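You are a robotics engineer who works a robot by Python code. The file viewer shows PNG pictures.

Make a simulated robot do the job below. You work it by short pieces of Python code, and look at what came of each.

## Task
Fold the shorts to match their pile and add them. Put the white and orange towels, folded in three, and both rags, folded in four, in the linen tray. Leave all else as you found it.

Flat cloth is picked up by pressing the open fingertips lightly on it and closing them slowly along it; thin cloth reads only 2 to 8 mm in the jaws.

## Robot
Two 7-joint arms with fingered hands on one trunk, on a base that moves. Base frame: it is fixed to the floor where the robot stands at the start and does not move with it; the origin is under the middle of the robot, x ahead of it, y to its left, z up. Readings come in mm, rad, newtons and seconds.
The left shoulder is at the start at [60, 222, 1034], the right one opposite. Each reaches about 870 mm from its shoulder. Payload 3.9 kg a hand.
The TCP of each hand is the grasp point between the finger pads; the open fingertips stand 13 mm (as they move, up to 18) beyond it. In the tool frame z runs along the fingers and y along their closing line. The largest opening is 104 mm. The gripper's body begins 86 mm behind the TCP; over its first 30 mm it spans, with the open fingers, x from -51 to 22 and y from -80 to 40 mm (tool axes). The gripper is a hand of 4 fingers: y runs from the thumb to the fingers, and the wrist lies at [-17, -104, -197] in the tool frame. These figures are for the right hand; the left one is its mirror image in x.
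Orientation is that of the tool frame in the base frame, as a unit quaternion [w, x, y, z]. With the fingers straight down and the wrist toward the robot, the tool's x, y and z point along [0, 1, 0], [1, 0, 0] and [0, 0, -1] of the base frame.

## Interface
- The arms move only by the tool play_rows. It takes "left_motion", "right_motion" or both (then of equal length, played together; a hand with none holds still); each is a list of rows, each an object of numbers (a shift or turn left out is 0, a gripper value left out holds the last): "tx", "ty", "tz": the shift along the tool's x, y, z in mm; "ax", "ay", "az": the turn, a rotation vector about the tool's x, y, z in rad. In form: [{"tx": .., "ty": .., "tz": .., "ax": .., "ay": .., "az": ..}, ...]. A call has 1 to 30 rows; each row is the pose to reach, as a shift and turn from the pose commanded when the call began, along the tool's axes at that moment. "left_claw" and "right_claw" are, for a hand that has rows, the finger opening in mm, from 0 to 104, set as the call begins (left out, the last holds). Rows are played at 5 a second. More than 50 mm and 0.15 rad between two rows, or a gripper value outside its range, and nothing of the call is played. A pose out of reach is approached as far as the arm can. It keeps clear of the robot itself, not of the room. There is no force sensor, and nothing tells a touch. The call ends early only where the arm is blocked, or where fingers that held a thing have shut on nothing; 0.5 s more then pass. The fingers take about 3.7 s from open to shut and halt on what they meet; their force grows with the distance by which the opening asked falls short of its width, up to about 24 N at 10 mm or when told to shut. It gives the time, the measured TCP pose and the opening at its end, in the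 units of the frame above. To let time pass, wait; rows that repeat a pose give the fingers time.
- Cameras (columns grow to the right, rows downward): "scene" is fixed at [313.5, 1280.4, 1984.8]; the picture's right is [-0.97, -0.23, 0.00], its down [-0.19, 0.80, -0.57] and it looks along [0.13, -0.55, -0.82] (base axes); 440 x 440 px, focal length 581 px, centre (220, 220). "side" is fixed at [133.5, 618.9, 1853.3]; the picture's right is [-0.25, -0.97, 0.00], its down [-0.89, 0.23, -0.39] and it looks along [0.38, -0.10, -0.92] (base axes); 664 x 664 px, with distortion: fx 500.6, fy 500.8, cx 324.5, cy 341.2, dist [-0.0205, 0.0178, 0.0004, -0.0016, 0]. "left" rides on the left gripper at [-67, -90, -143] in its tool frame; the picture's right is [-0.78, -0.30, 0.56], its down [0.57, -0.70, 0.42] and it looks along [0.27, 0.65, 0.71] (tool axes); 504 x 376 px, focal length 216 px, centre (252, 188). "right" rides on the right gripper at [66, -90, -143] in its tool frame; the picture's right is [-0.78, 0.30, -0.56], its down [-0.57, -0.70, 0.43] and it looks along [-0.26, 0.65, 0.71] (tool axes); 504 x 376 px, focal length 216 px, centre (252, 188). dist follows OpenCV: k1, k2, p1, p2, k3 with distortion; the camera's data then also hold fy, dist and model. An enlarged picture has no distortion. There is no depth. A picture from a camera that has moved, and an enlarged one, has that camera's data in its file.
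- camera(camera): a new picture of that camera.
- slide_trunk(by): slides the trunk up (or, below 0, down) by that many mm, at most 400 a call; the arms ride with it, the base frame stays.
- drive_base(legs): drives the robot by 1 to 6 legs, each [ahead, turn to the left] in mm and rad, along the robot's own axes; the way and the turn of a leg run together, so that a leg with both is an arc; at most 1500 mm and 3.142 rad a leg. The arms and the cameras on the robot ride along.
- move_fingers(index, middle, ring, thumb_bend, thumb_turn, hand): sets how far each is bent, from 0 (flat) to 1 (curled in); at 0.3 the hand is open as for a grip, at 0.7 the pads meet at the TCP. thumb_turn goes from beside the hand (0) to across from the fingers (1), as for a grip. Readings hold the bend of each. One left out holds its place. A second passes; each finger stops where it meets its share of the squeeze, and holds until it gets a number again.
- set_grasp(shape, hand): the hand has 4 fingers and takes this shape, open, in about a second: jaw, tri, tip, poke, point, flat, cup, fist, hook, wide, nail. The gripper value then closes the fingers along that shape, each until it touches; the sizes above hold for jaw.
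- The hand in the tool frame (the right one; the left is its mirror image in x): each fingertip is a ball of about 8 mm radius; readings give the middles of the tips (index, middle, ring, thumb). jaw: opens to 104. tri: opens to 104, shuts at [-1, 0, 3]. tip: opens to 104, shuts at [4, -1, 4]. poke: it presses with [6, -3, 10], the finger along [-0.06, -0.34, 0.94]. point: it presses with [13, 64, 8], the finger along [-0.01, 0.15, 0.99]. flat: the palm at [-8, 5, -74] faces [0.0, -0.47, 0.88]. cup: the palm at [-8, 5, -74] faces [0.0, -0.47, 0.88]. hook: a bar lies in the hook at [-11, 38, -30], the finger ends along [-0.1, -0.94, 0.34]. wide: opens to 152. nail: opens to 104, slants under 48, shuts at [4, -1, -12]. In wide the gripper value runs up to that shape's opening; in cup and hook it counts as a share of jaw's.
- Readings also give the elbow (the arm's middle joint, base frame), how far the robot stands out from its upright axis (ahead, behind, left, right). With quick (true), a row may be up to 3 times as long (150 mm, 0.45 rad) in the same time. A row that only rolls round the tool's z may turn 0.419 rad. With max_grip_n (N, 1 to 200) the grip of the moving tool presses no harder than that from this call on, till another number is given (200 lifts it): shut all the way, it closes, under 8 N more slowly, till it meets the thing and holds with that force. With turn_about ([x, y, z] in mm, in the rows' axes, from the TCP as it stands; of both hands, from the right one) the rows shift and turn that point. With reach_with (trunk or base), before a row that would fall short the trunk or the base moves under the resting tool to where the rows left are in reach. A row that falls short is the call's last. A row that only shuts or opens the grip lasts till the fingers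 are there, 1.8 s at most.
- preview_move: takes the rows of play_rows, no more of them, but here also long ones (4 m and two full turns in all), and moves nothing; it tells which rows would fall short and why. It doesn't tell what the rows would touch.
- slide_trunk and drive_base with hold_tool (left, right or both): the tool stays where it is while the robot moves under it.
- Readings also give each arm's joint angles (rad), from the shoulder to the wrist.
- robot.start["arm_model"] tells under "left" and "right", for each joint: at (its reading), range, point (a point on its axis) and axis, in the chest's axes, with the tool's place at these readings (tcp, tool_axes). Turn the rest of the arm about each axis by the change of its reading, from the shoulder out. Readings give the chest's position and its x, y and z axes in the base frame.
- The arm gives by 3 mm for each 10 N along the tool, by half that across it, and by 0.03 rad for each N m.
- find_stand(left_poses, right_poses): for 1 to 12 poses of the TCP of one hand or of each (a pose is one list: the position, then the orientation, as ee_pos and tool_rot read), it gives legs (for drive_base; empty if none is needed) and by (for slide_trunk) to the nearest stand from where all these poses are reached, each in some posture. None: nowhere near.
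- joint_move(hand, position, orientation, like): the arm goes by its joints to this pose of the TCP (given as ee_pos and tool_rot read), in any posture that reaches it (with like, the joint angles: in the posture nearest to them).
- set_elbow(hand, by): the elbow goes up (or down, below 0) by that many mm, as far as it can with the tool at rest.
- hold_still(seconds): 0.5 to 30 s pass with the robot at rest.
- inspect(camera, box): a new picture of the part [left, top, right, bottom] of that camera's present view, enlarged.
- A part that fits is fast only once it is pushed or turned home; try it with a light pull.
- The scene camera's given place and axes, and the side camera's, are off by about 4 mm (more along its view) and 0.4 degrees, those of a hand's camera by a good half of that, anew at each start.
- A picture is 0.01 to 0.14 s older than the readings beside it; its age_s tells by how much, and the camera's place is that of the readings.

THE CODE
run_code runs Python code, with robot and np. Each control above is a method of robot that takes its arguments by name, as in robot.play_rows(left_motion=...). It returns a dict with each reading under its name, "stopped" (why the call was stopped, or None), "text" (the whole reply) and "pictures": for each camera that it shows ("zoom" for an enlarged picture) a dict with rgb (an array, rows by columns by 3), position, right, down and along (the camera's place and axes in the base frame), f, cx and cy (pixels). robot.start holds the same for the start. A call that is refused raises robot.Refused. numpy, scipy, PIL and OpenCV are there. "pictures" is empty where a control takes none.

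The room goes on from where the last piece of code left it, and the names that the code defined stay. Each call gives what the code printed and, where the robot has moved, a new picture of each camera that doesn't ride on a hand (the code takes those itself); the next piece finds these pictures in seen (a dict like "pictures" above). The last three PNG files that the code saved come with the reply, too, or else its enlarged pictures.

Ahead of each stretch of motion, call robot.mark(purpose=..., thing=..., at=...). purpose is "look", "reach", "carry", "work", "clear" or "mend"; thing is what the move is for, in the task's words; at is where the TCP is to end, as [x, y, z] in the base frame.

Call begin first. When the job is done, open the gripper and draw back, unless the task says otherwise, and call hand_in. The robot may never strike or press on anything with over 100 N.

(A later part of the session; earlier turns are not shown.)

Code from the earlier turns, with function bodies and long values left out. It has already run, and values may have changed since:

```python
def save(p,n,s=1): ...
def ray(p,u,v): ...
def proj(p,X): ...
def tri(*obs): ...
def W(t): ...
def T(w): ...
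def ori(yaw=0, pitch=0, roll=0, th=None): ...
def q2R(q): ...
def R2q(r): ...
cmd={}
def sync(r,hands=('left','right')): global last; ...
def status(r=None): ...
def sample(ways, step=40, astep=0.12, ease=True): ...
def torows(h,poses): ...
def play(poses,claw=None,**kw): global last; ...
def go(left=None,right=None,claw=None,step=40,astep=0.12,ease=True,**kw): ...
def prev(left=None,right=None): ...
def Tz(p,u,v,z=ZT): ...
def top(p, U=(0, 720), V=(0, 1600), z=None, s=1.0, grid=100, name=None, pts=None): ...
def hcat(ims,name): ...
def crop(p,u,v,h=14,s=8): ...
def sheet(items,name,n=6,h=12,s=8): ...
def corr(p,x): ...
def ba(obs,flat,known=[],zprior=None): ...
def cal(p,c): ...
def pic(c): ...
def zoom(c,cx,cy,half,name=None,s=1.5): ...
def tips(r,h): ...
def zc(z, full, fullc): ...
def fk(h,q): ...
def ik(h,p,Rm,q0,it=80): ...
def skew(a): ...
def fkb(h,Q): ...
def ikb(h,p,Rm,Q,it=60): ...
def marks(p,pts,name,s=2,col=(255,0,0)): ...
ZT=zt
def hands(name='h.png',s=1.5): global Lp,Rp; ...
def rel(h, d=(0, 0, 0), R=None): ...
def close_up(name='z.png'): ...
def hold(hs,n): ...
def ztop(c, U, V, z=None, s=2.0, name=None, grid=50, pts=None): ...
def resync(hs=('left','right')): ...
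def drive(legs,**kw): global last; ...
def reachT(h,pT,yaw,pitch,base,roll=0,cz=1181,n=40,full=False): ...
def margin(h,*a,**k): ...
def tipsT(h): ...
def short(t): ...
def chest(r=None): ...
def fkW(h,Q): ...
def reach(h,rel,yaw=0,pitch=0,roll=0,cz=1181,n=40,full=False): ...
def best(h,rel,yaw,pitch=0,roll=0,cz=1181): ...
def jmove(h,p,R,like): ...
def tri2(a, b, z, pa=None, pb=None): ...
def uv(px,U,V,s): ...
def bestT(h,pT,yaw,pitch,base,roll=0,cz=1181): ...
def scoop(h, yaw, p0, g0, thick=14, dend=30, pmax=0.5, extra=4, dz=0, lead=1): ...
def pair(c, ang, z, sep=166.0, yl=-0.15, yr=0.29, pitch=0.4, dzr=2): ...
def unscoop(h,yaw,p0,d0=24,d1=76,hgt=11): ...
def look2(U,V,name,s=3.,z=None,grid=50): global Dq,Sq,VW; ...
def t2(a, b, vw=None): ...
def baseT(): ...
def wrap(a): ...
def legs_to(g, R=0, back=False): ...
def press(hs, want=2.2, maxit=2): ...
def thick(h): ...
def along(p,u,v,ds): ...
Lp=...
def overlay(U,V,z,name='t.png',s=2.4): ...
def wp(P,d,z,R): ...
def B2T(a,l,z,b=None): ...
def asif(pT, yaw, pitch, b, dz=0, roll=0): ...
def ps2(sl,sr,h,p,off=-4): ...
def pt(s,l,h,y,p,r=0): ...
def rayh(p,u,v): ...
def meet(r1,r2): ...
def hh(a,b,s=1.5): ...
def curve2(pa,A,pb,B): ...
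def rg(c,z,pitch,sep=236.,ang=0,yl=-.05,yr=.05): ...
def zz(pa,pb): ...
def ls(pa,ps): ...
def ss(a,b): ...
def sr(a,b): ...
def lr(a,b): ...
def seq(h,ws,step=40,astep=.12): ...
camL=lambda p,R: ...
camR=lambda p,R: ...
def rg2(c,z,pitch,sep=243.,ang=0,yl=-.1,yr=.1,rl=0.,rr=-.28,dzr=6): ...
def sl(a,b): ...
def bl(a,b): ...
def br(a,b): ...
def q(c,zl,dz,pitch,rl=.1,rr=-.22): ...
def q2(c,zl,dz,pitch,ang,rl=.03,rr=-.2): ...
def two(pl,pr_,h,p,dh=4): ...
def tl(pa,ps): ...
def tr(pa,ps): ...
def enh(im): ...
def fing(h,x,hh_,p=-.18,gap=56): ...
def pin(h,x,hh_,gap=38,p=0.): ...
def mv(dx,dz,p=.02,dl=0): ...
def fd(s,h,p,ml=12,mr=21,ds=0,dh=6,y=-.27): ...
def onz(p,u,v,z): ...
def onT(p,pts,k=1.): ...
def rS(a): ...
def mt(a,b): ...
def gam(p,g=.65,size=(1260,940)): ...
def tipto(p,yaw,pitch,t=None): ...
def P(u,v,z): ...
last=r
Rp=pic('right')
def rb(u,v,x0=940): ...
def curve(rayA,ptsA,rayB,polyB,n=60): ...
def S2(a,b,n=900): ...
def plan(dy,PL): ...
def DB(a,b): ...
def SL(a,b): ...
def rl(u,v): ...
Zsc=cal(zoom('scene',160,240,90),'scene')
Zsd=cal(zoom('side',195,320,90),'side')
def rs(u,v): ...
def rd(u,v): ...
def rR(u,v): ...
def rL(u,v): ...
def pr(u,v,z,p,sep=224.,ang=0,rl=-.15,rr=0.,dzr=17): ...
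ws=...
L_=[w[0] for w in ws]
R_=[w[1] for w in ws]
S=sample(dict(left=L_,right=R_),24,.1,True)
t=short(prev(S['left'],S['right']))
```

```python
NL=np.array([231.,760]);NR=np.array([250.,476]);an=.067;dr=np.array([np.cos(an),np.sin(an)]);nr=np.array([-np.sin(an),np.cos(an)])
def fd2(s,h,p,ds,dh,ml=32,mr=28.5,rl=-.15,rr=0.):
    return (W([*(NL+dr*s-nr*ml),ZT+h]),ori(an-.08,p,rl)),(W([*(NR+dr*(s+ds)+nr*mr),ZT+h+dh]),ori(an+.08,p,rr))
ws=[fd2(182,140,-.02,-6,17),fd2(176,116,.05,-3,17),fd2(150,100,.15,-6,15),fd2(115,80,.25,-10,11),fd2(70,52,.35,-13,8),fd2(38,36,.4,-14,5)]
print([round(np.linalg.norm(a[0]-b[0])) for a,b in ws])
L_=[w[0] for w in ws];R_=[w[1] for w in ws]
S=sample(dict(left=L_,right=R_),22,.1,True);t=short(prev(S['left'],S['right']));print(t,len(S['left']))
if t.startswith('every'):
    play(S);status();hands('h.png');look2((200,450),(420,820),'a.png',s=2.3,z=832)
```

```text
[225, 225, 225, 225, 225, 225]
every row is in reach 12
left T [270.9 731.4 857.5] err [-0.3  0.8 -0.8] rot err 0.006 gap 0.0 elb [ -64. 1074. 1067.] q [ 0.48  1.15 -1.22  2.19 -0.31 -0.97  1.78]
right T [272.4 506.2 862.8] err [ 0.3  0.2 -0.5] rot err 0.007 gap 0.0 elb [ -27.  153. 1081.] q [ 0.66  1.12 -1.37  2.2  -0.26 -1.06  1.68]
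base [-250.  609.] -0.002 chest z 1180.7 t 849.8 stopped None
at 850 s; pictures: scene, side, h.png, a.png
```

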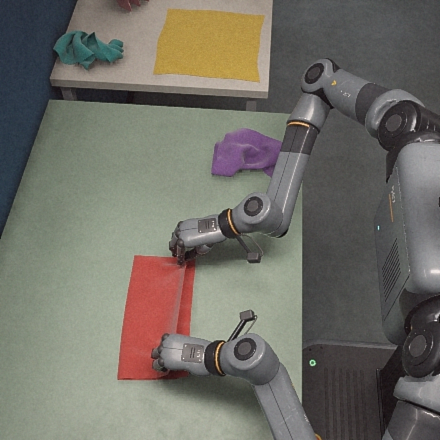

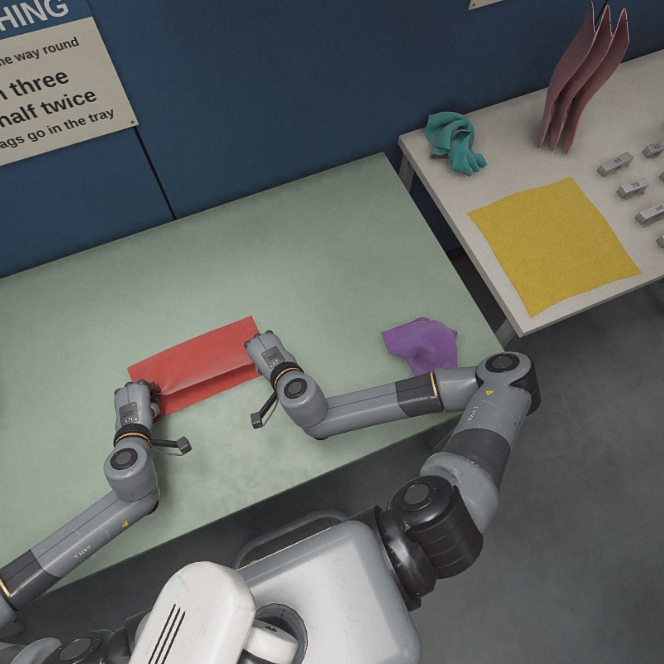

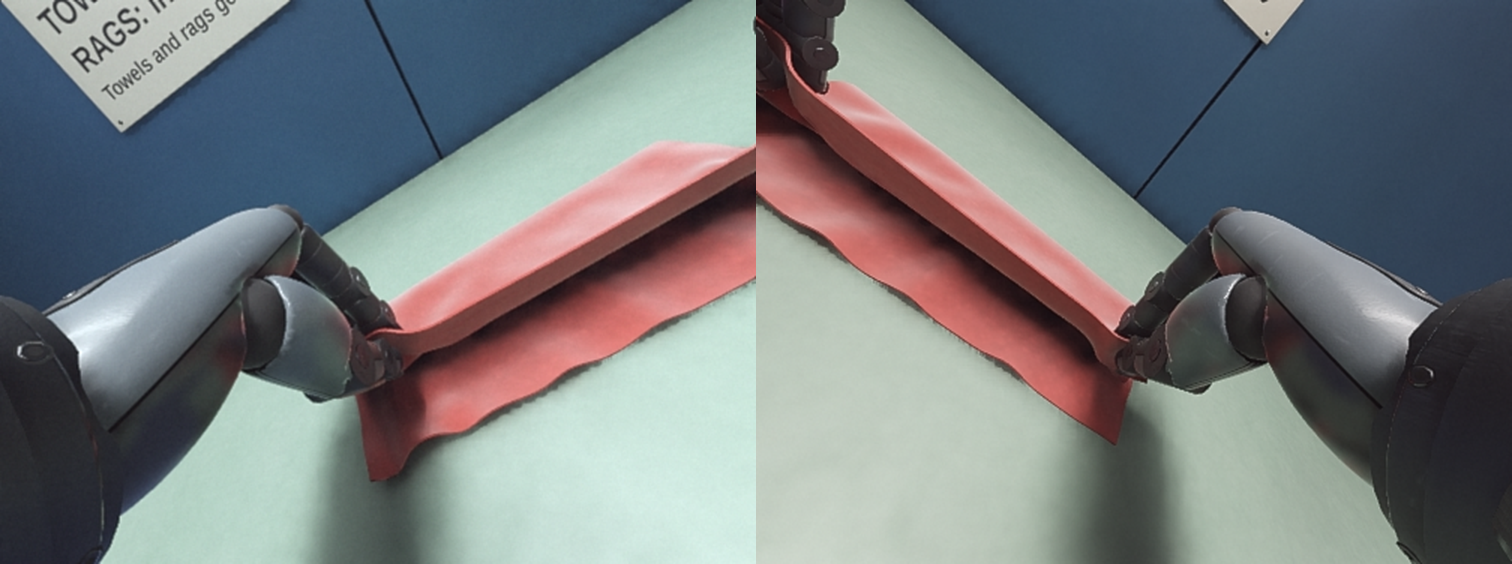

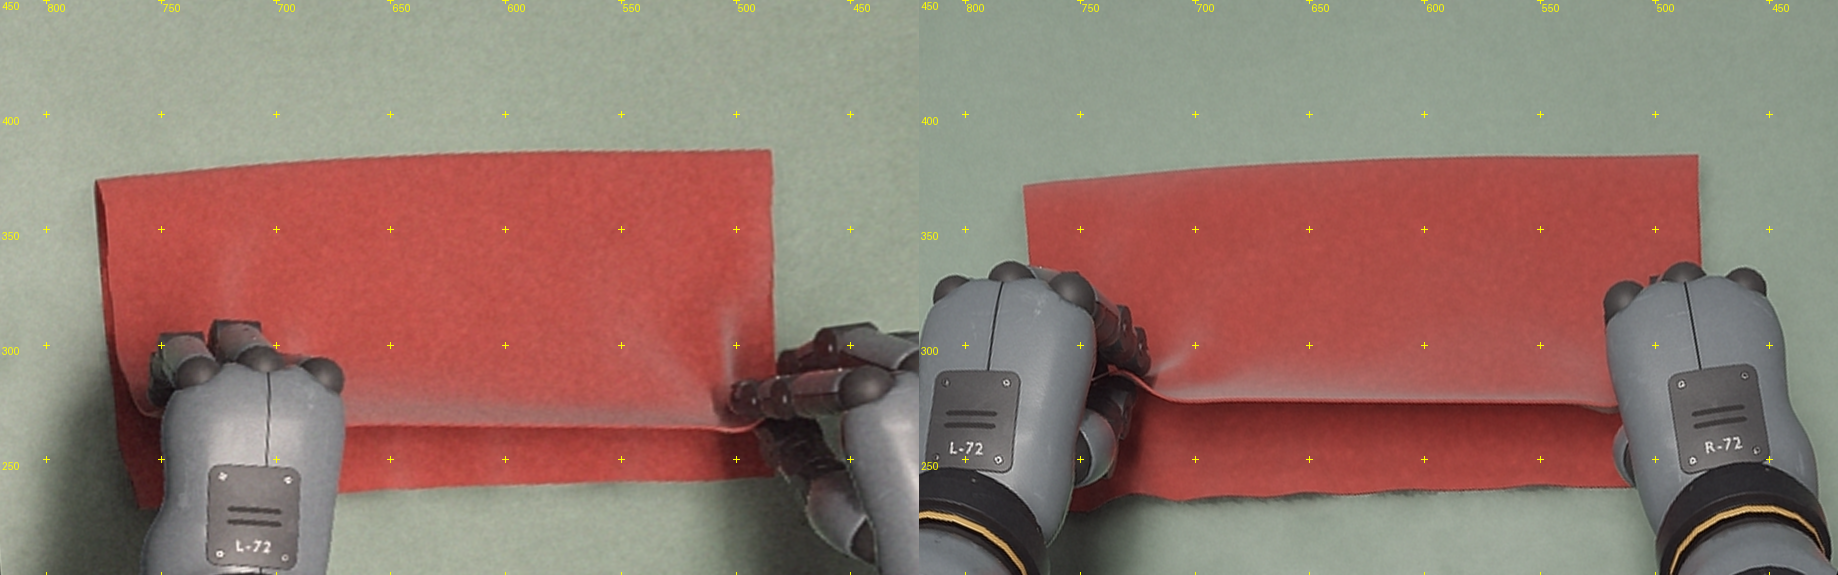

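```python
ws=[fd2(33,30,.44,-16,3),fd2(29,26,.47,-17,2)]
play({'left':[w[0] for w in ws],'right':[w[1] for w in ws]})
ws=[fd2(28,25,.48,-17,2),fd2(25,24,.48,-17,2),fd2(18,23,.48,-16,2),fd2(9,23,.48,-14,2),fd2(-1,23,.48,-12,2),fd2(-11,24,.48,-10,2),fd2(-18,32,.45,-8,2),fd2(-18,52,.4,-8,2,ml=25,mr=21),fd2(-12,75,.3,-8,0,ml=15,mr=12)]
t=short(prev([w[0] for w in ws],[w[1] for w in ws]));print(t)
if t.startswith('every'):
    play({'left':[w[0] for w in ws],'right':[w[1] for w in ws]},claw=dict(left=16,right=16))
    status();hands('h.png');look2((200,450),(420,820),'a.png',s=2.3,z=830)
```

```text
every row is in reach
left T [220.1 745.1 896.7] err [-0.   0.9 -0.6] rot err 0.006 gap 18.2 elb [ -86. 1098. 1114.] q [ 0.47  1.35 -1.18  2.45 -0.15 -1.04  1.74]
right T [229.9 486.3 896.3] err [ 0.7 -0.3 -1. ] rot err 0.004 gap 17.5 elb [ -48.  129. 1118.] q [ 0.66  1.29 -1.33  2.42 -0.09 -1.12  1.61]
base [-250.  609.] -0.002 chest z 1181.4 t 853.5 stopped None
at 853 s; pictures: scene, side, h.png, a.png
```

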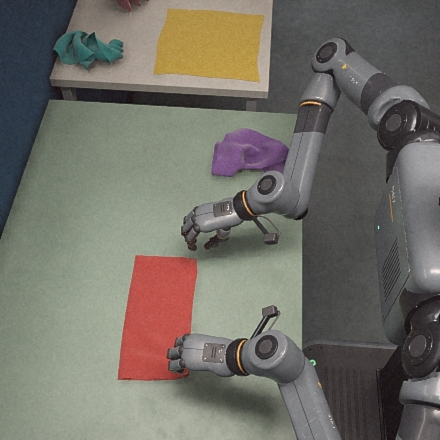

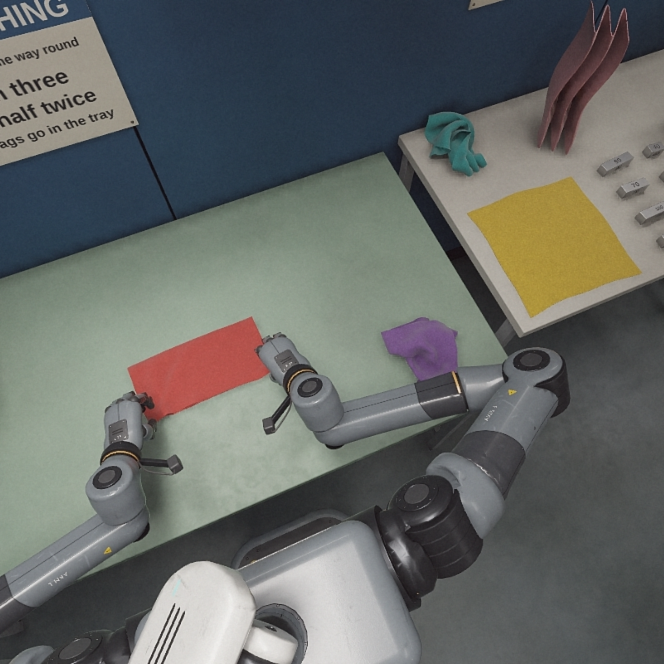

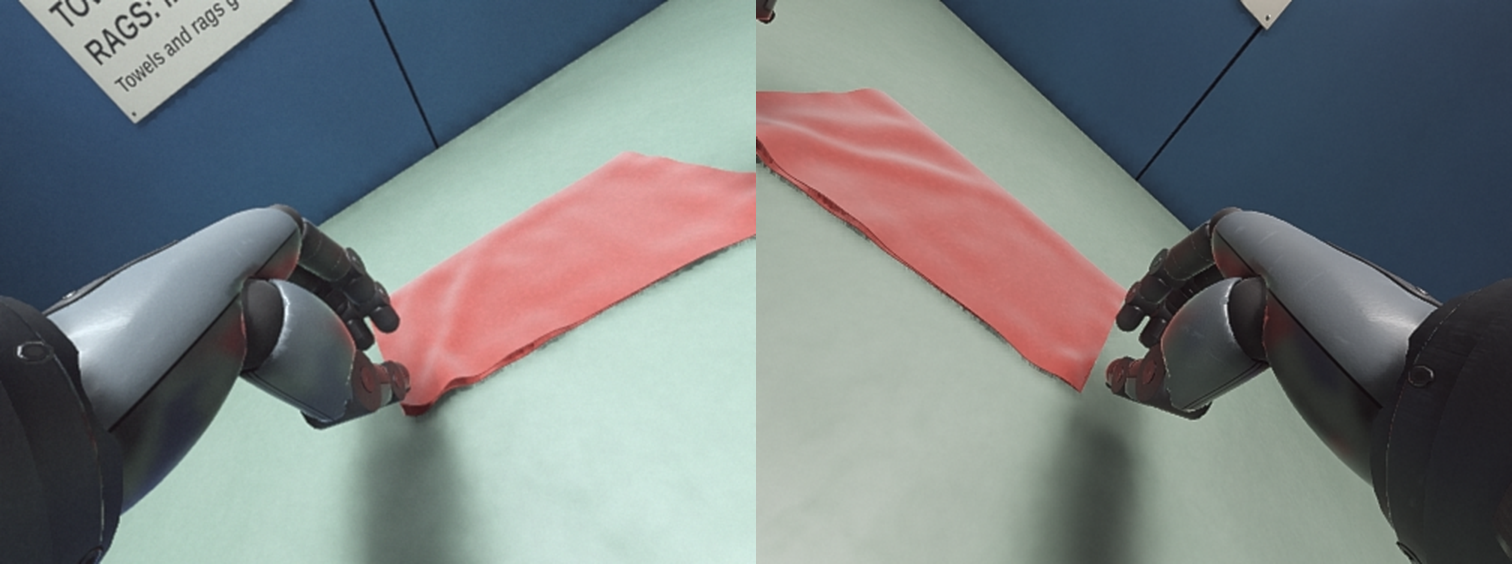

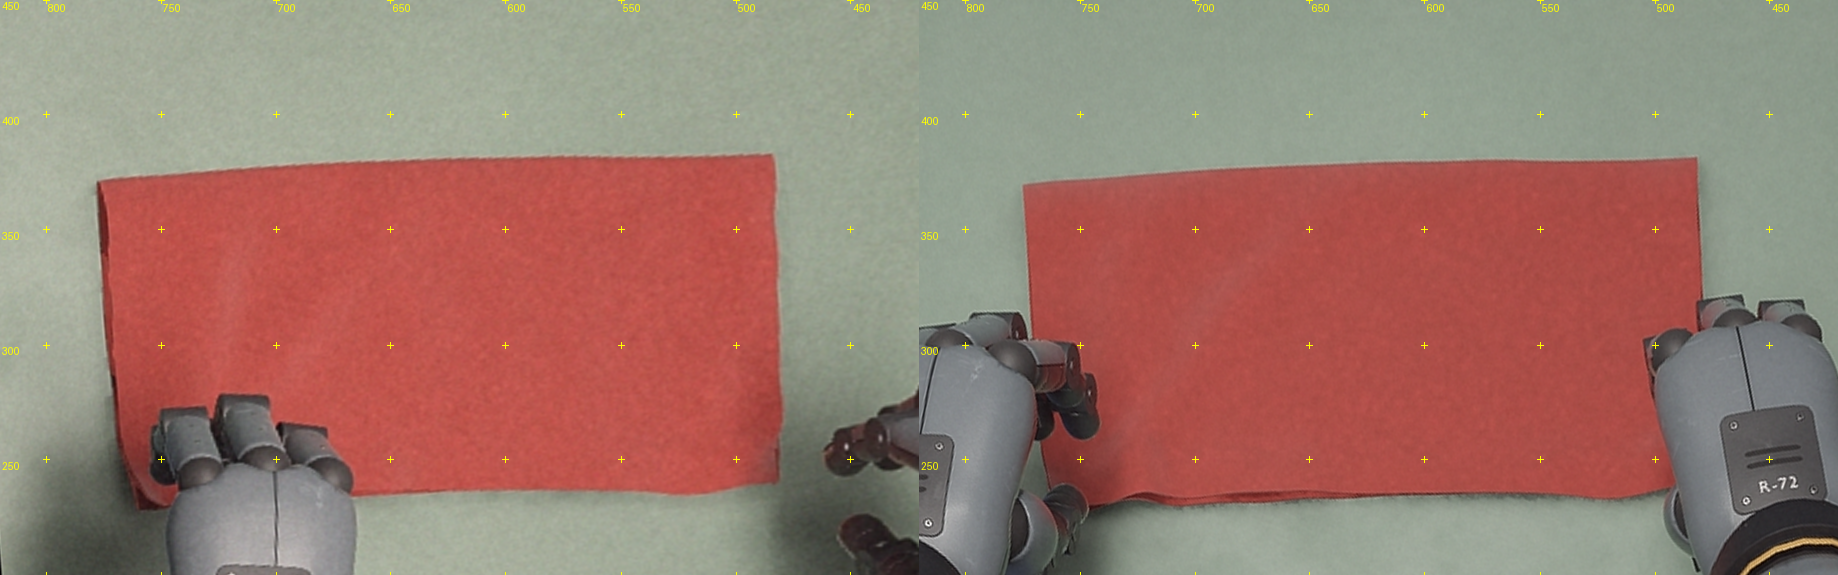

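```python
mn=np.array([235.,621.5]);am=.05;dw=np.array([np.cos(am),np.sin(am)]);dl=np.array([-dw[1],dw[0]])
def md(v,z,p=0.,uN=23,uF=121,dzl=0,dy=0):
    # v along the strip from its middle; p>0: hands lean toward +v (tips trail)
    return (W([*(mn+dw*uF+dl*v),z+dzl]),ori(am-np.pi/2+dy,p)),(W([*(mn+dw*uN+dl*v),z]),ori(am+np.pi/2+dy,-p))
a,b=md(0,880);a2,b2=md(0,848)
L_=[(W([320,735,905]),ori(-.75,.15,-.05)),(W([352,665,895]),ori(-1.35,.03)),a,a2];R_=[(W([245,515,905]),ori(.85,.15)),(W([259,585,895]),ori(1.45,.03)),b,b2]
S=sample(dict(left=L_,right=R_),30,.13,True);print(len(S['left']),[int(np.linalg.norm(camL(*a)-camR(*b))) for a,b in zip(S['left'],S['right'])])
rest=[md(0,832),md(0,980),md(-40,960),md(60,880,.3),md(110,850,.4)]
print(short(prev(S['left']+[w[0] for w in rest],S['right']+[w[1] for w in rest])))
```

```text
15 [179, 201, 224, 246, 269, 290, 298, 292, 284, 275, 263, 239, 204, 204, 204]
every row is in reach
at 853 s; pictures: scene, side
```

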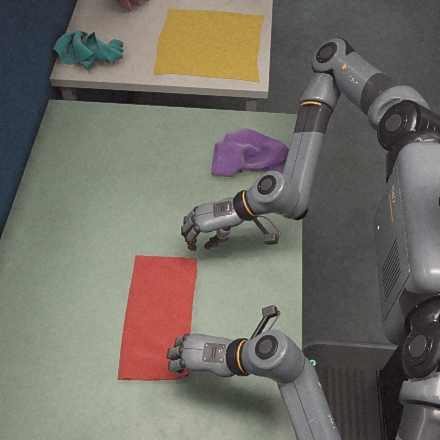

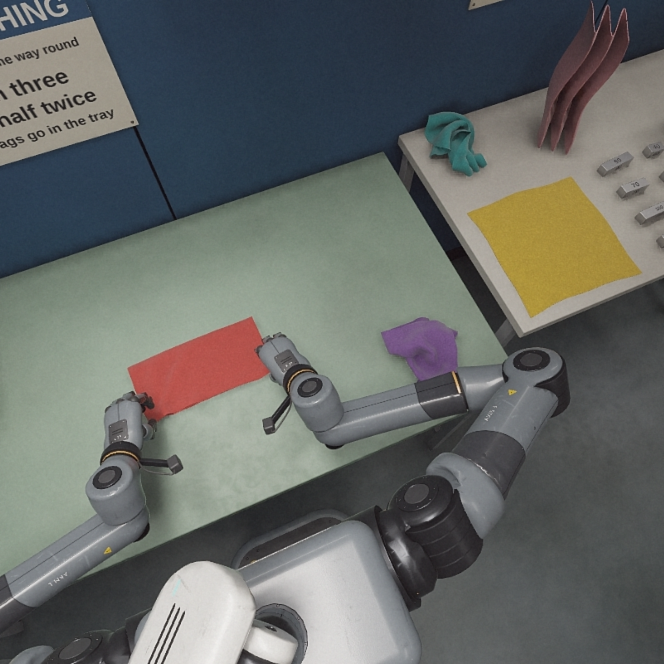

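```python
robot.mark(purpose='reach',thing='red rag',at=[float(x) for x in md(0,832)[1][0]])
play(S,claw=dict(left=74,right=74));status();print(tipsT('left'),tipsT('right'));hands('h.png');look2((200,450),(420,820),'a.png',s=2.3,z=830)
```

```text
left T [356.2 628.  846.8] err [ 0.3  0.5 -1.2] rot err 0.003 gap 73.1 elb [ 104.  938. 1157.] q [ 1.29  0.74 -1.41  1.4   1.98 -0.83 -0.85]
right T [259.  623.2 847.3] err [ 0.9  0.7 -0.7] rot err 0.002 gap 73.4 elb [ 100.  259. 1197.] q [ 1.42  0.85 -1.63  1.8   1.91 -0.61 -0.64]
base [-250.  609.] -0.002 chest z 1182.3 t 857.0 stopped None
[[347. 585. 843.]
 [370. 584. 843.]
 [392. 585. 847.]
 [354. 674. 844.]] [[246. 666. 843.]
 [268. 670. 843.]
 [290. 670. 848.]
 [261. 577. 844.]]
at 857 s; pictures: scene, side, h.png, a.png
```

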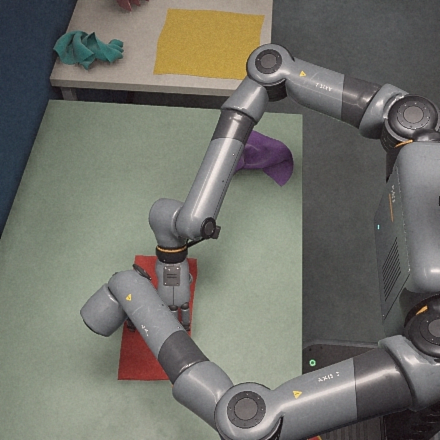

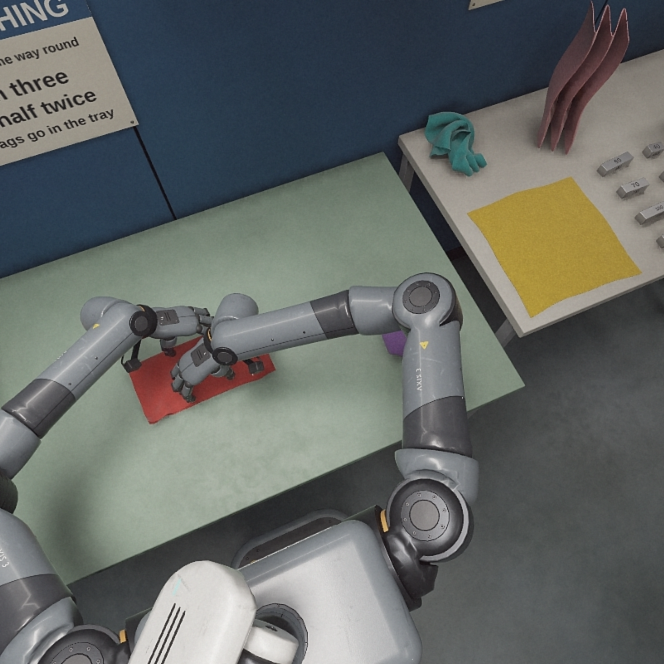

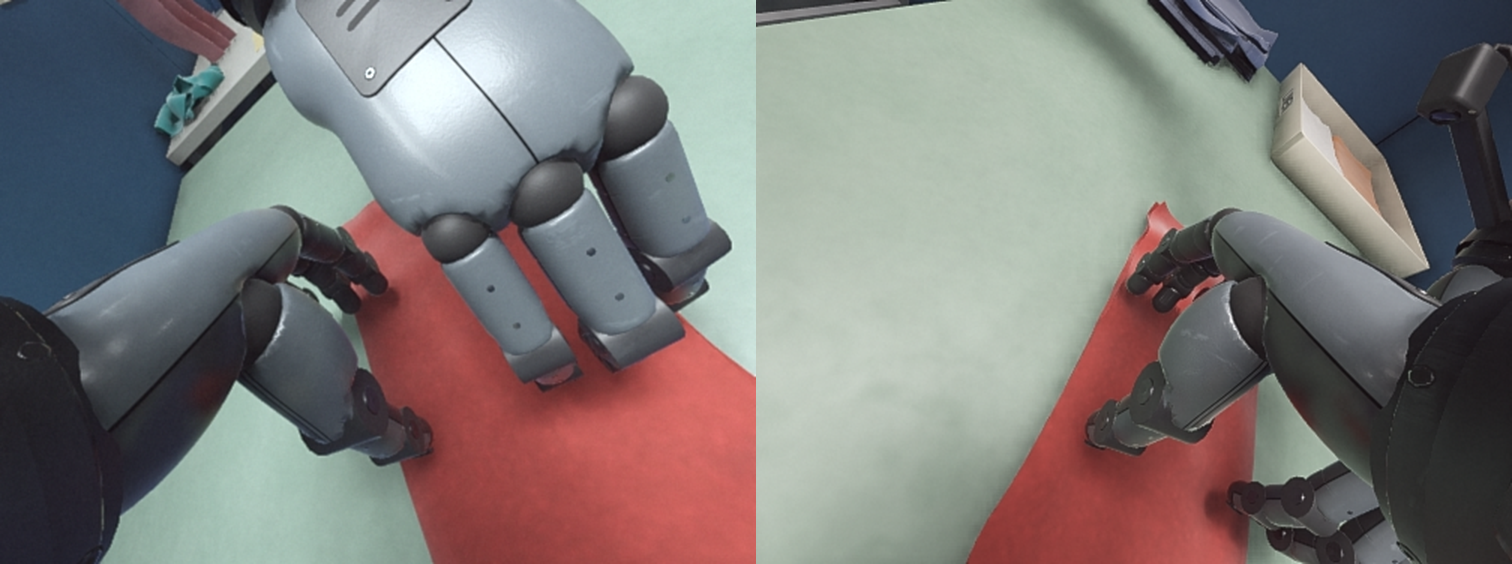

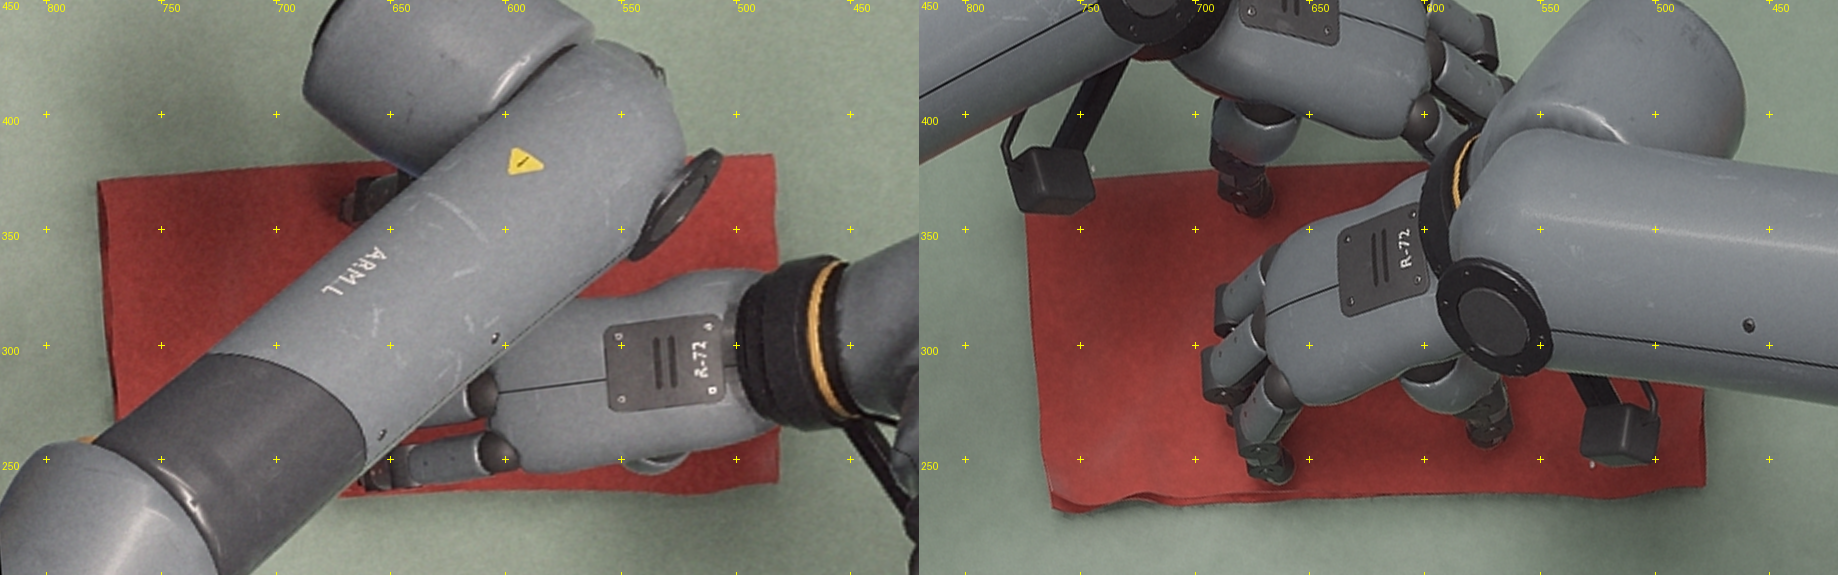

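```python
ws=[md(0,840,uF=120),md(0,834,uF=120,dzl=-2)]
play({'left':[w[0] for w in ws],'right':[w[1] for w in ws]})
print({h:round(last[h+'_ee_pos'][2]-cmd[h][0][2],1) for h in cmd});press(['left','right'],2.4);status();print(tipsT('left'),tipsT('right'))
```

```text
{'left': np.float64(-0.5), 'right': np.float64(2.6)}
give {'left': np.float64(1.6), 'right': np.float64(2.3)} z {'left': 829.7, 'right': 836.3}
left T [355.7 627.9 829.7] err [0.8 0.5 1.6] rot err 0.006 gap 72.9 elb [ 104.  935. 1146.] q [ 1.26  0.71 -1.41  1.36  1.97 -0.81 -0.87]
right T [258.3 623.3 836.3] err [0.2 0.7 2.3] rot err 0.006 gap 73.4 elb [ 101.  259. 1189.] q [ 1.4   0.83 -1.63  1.78  1.9  -0.6  -0.66]
base [-250.  609.] -0.002 chest z 1182.3 t 859.3 stopped None
[[347. 584. 826.]
 [369. 584. 826.]
 [391. 585. 831.]
 [353. 674. 827.]] [[245. 668. 833.]
 [267. 670. 832.]
 [289. 670. 837.]
 [260. 577. 833.]]
at 859 s; pictures: scene, side
```

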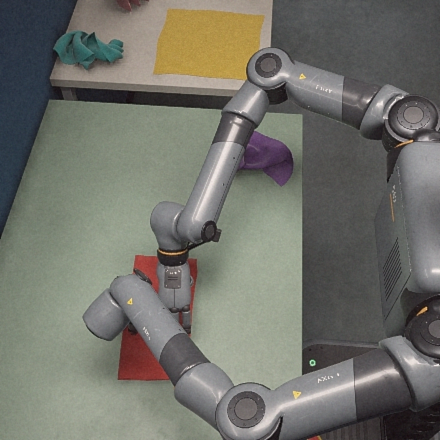

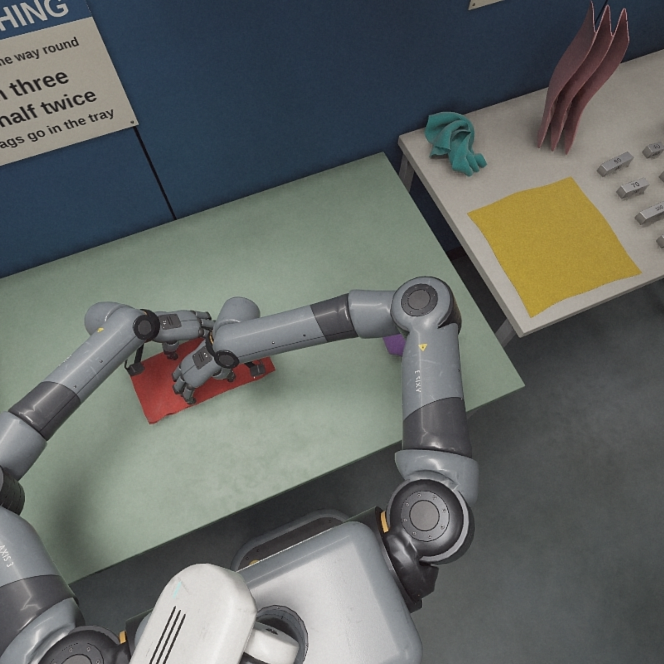

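```python
pl=rel('left',(0,0,-1),ori(am-np.pi/2,.015));pr_=rel('right',(0,0,-.7),ori(am+np.pi/2,.015))
play({'left':[pl]*14,'right':[pr_]*14},claw=dict(left=0,right=0));status();print(tipsT('left'),tipsT('right'),thick('left'),thick('right'))
hands('h.png');look2((200,450),(420,820),'a.png',s=2.3,z=830);a=zoom('right',225,240,70);gam(a,.7).save('z.png')
```

```text
left T [355.  626.8 831.5] err [ 0.3 -0.7  4.4] rot err 0.007 gap 0.0 elb [ 103.  936. 1145.] q [ 1.25  0.71 -1.4   1.37  1.98 -0.81 -0.88]
right T [257.9 622.9 837.6] err [-0.1  0.3  4.3] rot err 0.010 gap 0.0 elb [ 100.  258. 1188.] q [ 1.39  0.84 -1.63  1.78  1.9  -0.59 -0.66]
base [-250.  609.] -0.002 chest z 1182.2 t 862.6 stopped None
[[348. 622. 828.]
 [366. 623. 827.]
 [384. 628. 831.]
 [354. 643. 827.]] [[251. 626. 834.]
 [269. 625. 833.]
 [288. 626. 838.]
 [260. 606. 834.]] [7.1 9.1] [8.4 6.7]
at 863 s; pictures: scene, side, h.png, a.png, z.png
```

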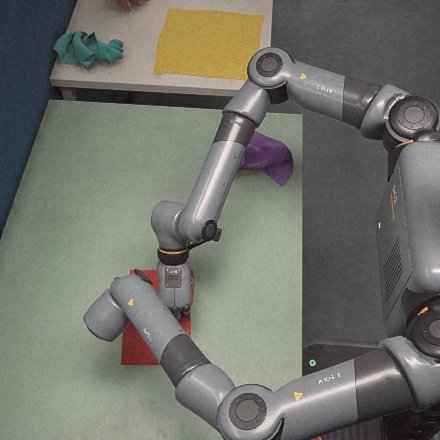

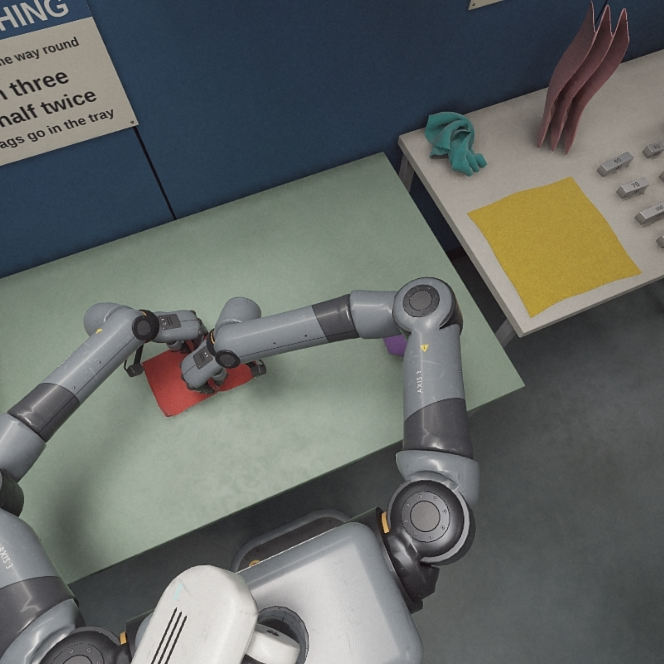

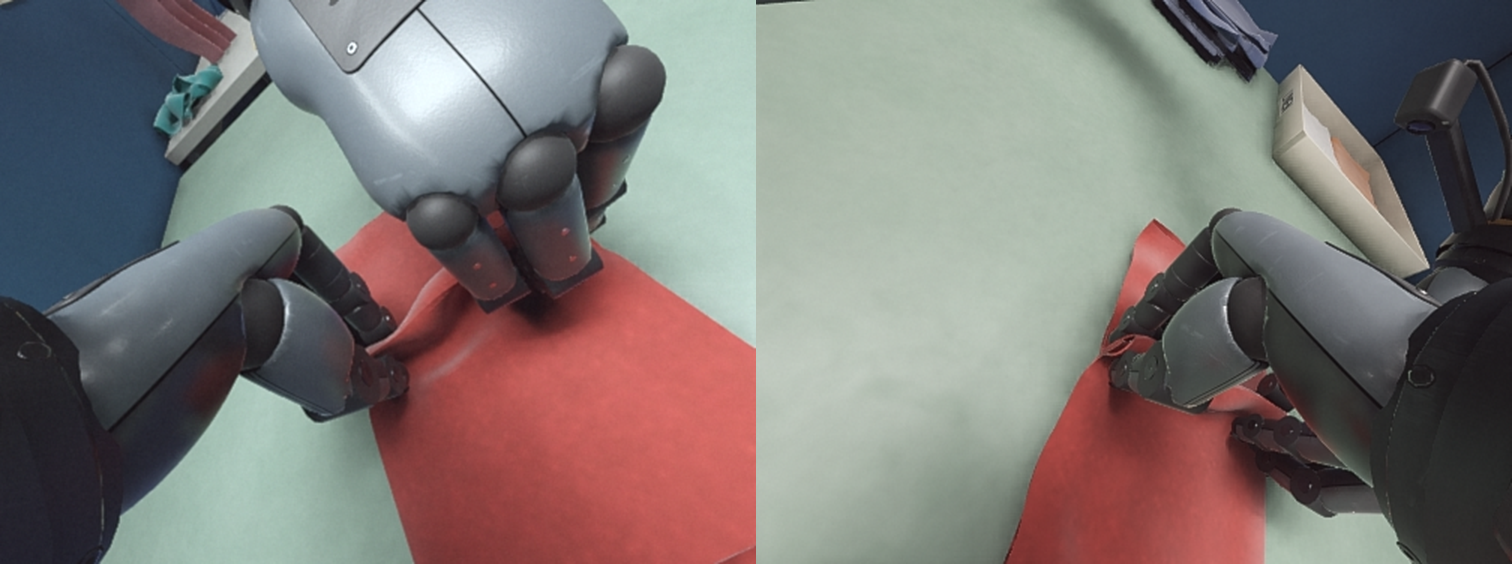

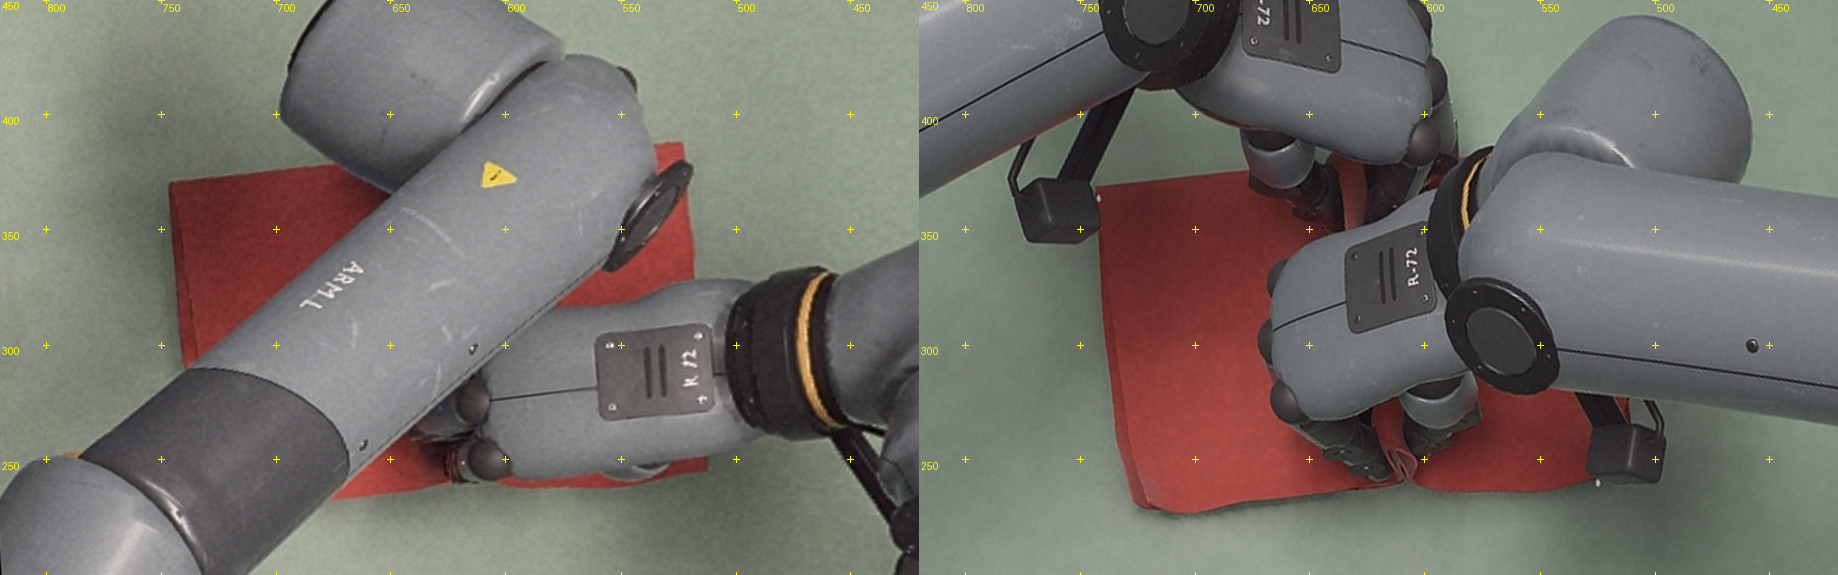

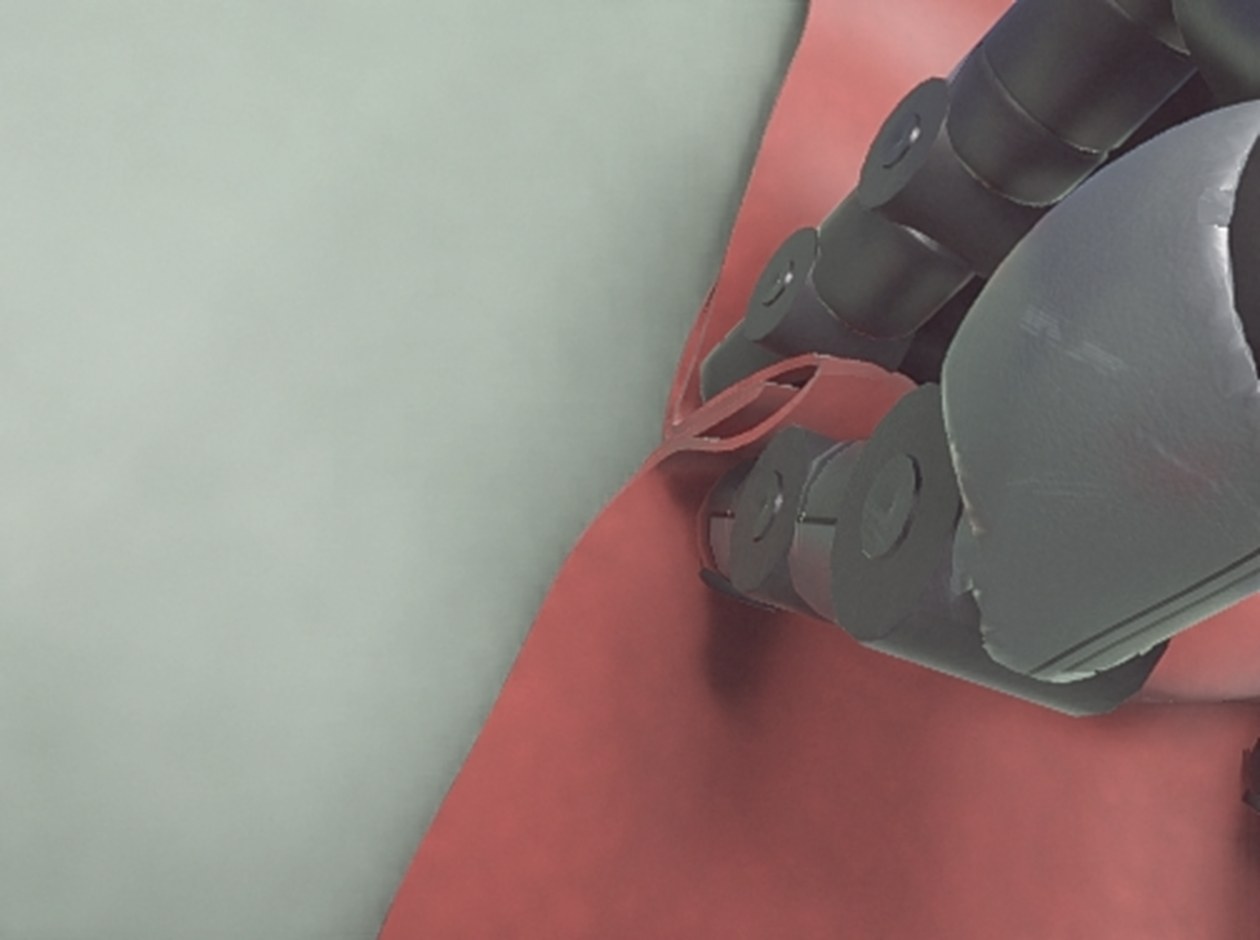

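```python
robot.mark(purpose='work',thing='red rag',at=[float(x) for x in md(110,850,.4)[1][0]])
ws=[md(0,z,uF=120,dzl=-5) for z in(841,855,878,905,932,955,965)]
play({'left':[w[0] for w in ws],'right':[w[1] for w in ws]});status();print(thick('left'),thick('right'))
hands('h.png');Zsd=cal(zoom('side',195,365,50),'side');a=zoom('right',215,255,90);hcat([gam(Zsd,.7,(752,752)),gam(a,.65,(1008,752))],'z.png')
```

```text
left T [355.1 628.1 959.3] err [ 0.2  0.6 -0.7] rot err 0.005 gap 0.0 elb [  99.  956. 1214.] q [ 1.46  0.86 -1.36  1.52  2.06 -0.94 -0.73]
right T [258.4 622.6 964. ] err [ 0.4 -0.  -1. ] rot err 0.006 gap 0.0 elb [  85.  240. 1253.] q [ 1.58  0.98 -1.52  1.9   2.06 -0.77 -0.59]
base [-250.  609.] -0.002 chest z 1181.5 t 865.6 stopped None
[3.3 6.1] [3.6 3. ]
at 866 s; pictures: scene, side, h.png, z.png
```

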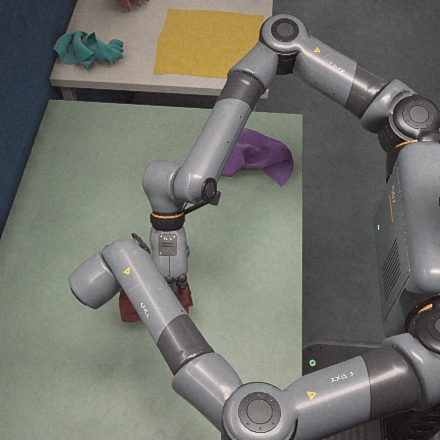

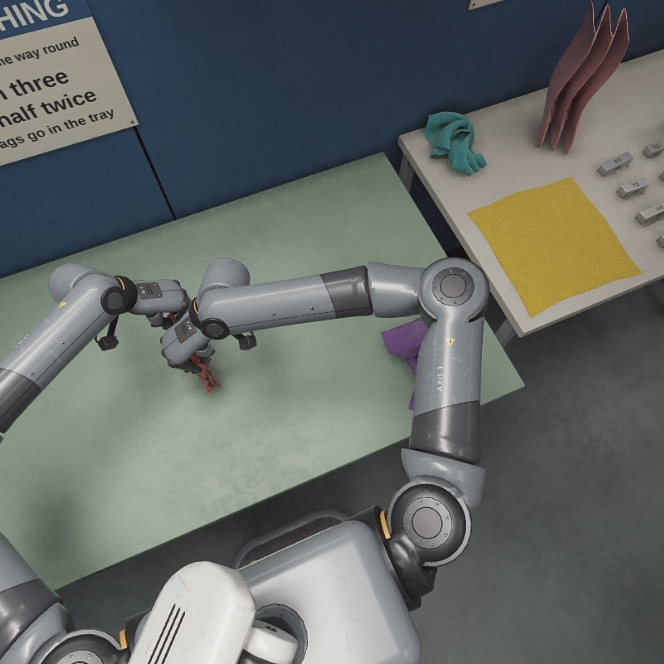

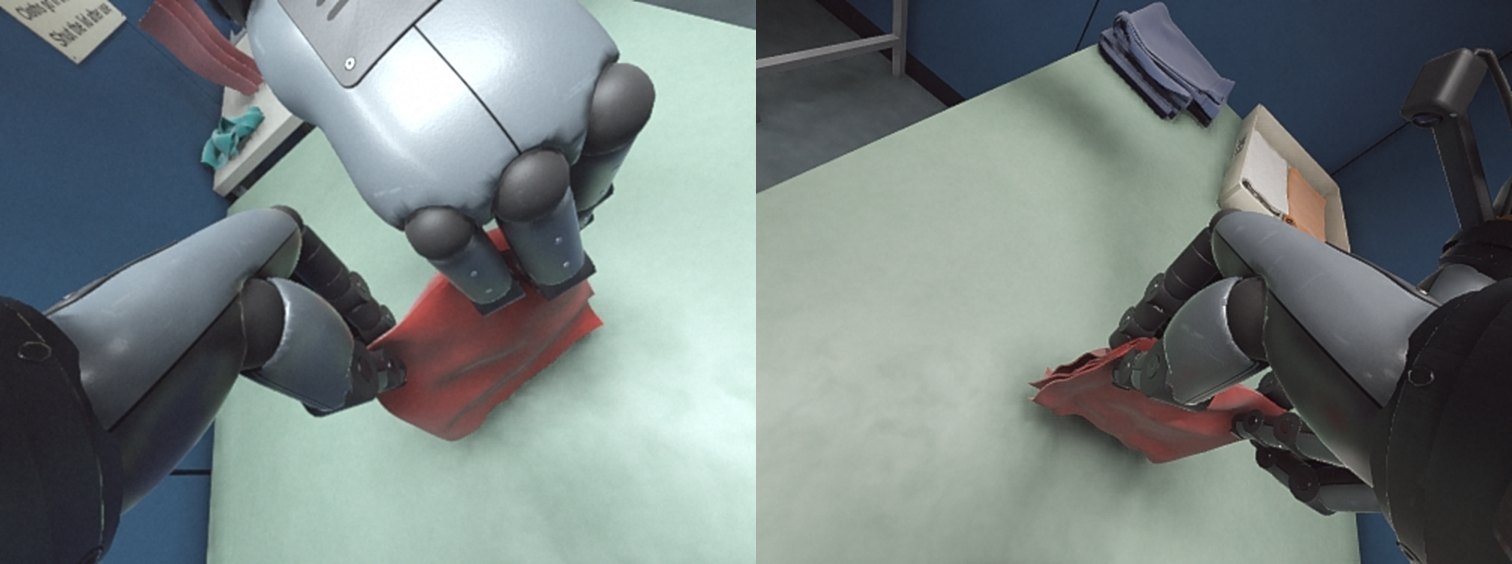

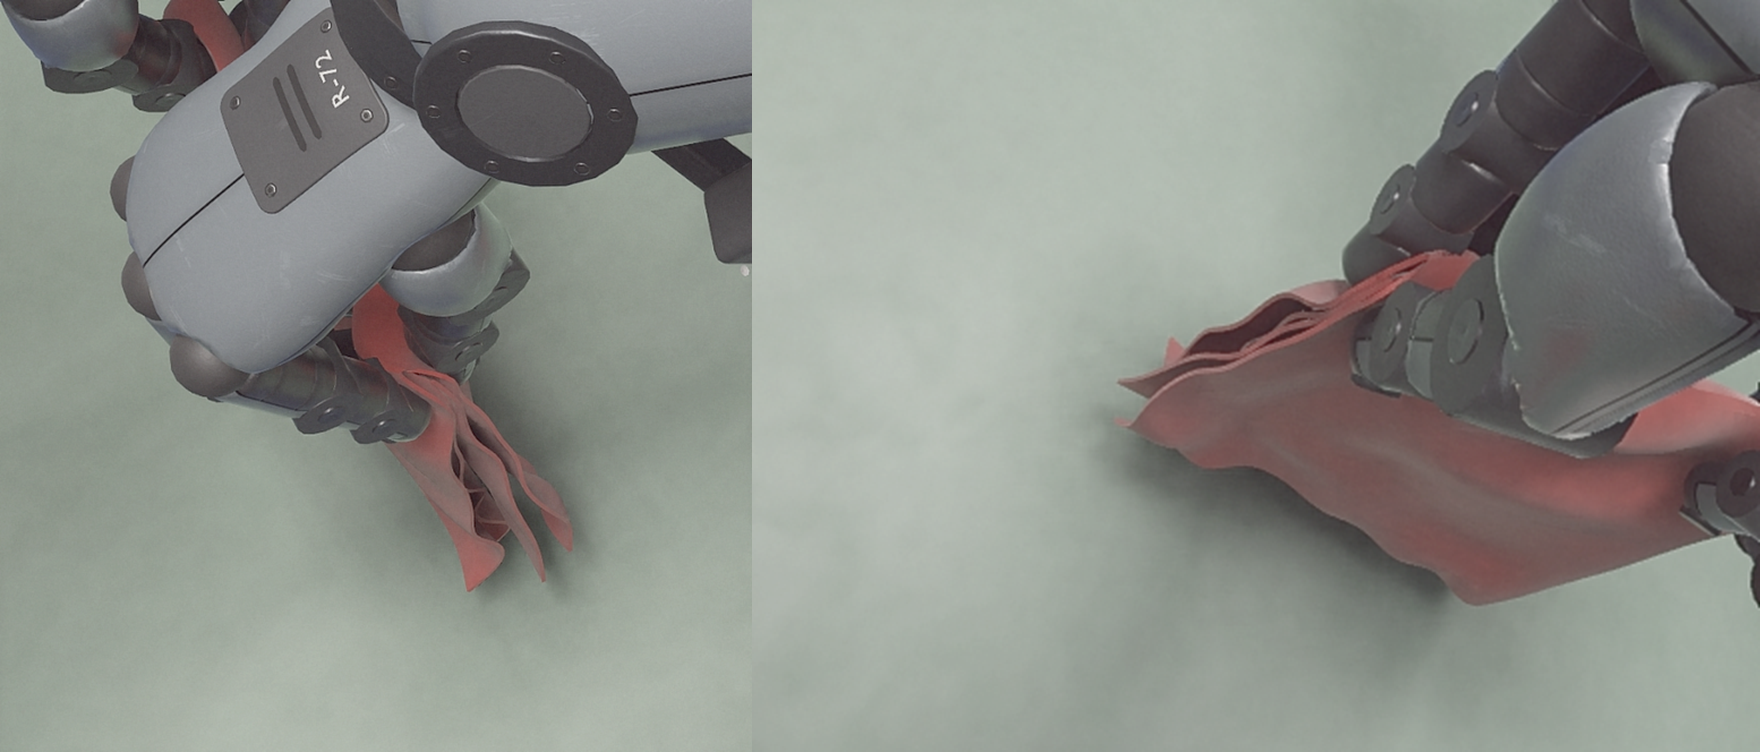

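```python
ws=[md(v,z,p,uF=120,dzl=-5) for v,z,p in((18,950,0),(45,936,.05),(80,915,.15),(110,887,.27),(135,863,.36),(150,852,.4))]
L_=[w[0] for w in ws];R_=[w[1] for w in ws]
S=sample(dict(left=L_,right=R_),22,.1,True)
rel_=[md(v,z,p,uF=120,dzl=-5) for v,z,p in((151,851,.4),(154,851,.4),(160,850,.4),(168,850,.4),(177,851,.4),(185,855,.38),(188,868,.33),(185,888,.25))]
t=short(prev(S['left']+[w[0] for w in rel_],S['right']+[w[1] for w in rel_]));print(t)
if t.startswith('every'):
    play(S);status();hands('h.png');look2((200,420),(600,860),'a.png',s=3.2,z=830)
```

```text
every row is in reach
left T [347.1 778.6 845.6] err [-0.5  1.2 -1.4] rot err 0.008 gap 0.0 elb [  35. 1024. 1113.] q [ 0.92  0.99 -1.04  1.24  2.44 -1.08 -1.52]
right T [250.4 773.3 851.2] err [-0.2  0.8 -0.8] rot err 0.005 gap 0.0 elb [ 122.  464. 1210.] q [ 1.68  0.17 -1.72  1.28  1.86 -0.91 -0.28]
base [-250.  609.] -0.002 chest z 1183.3 t 868.8 stopped None
at 869 s; pictures: scene, side, h.png, a.png
```

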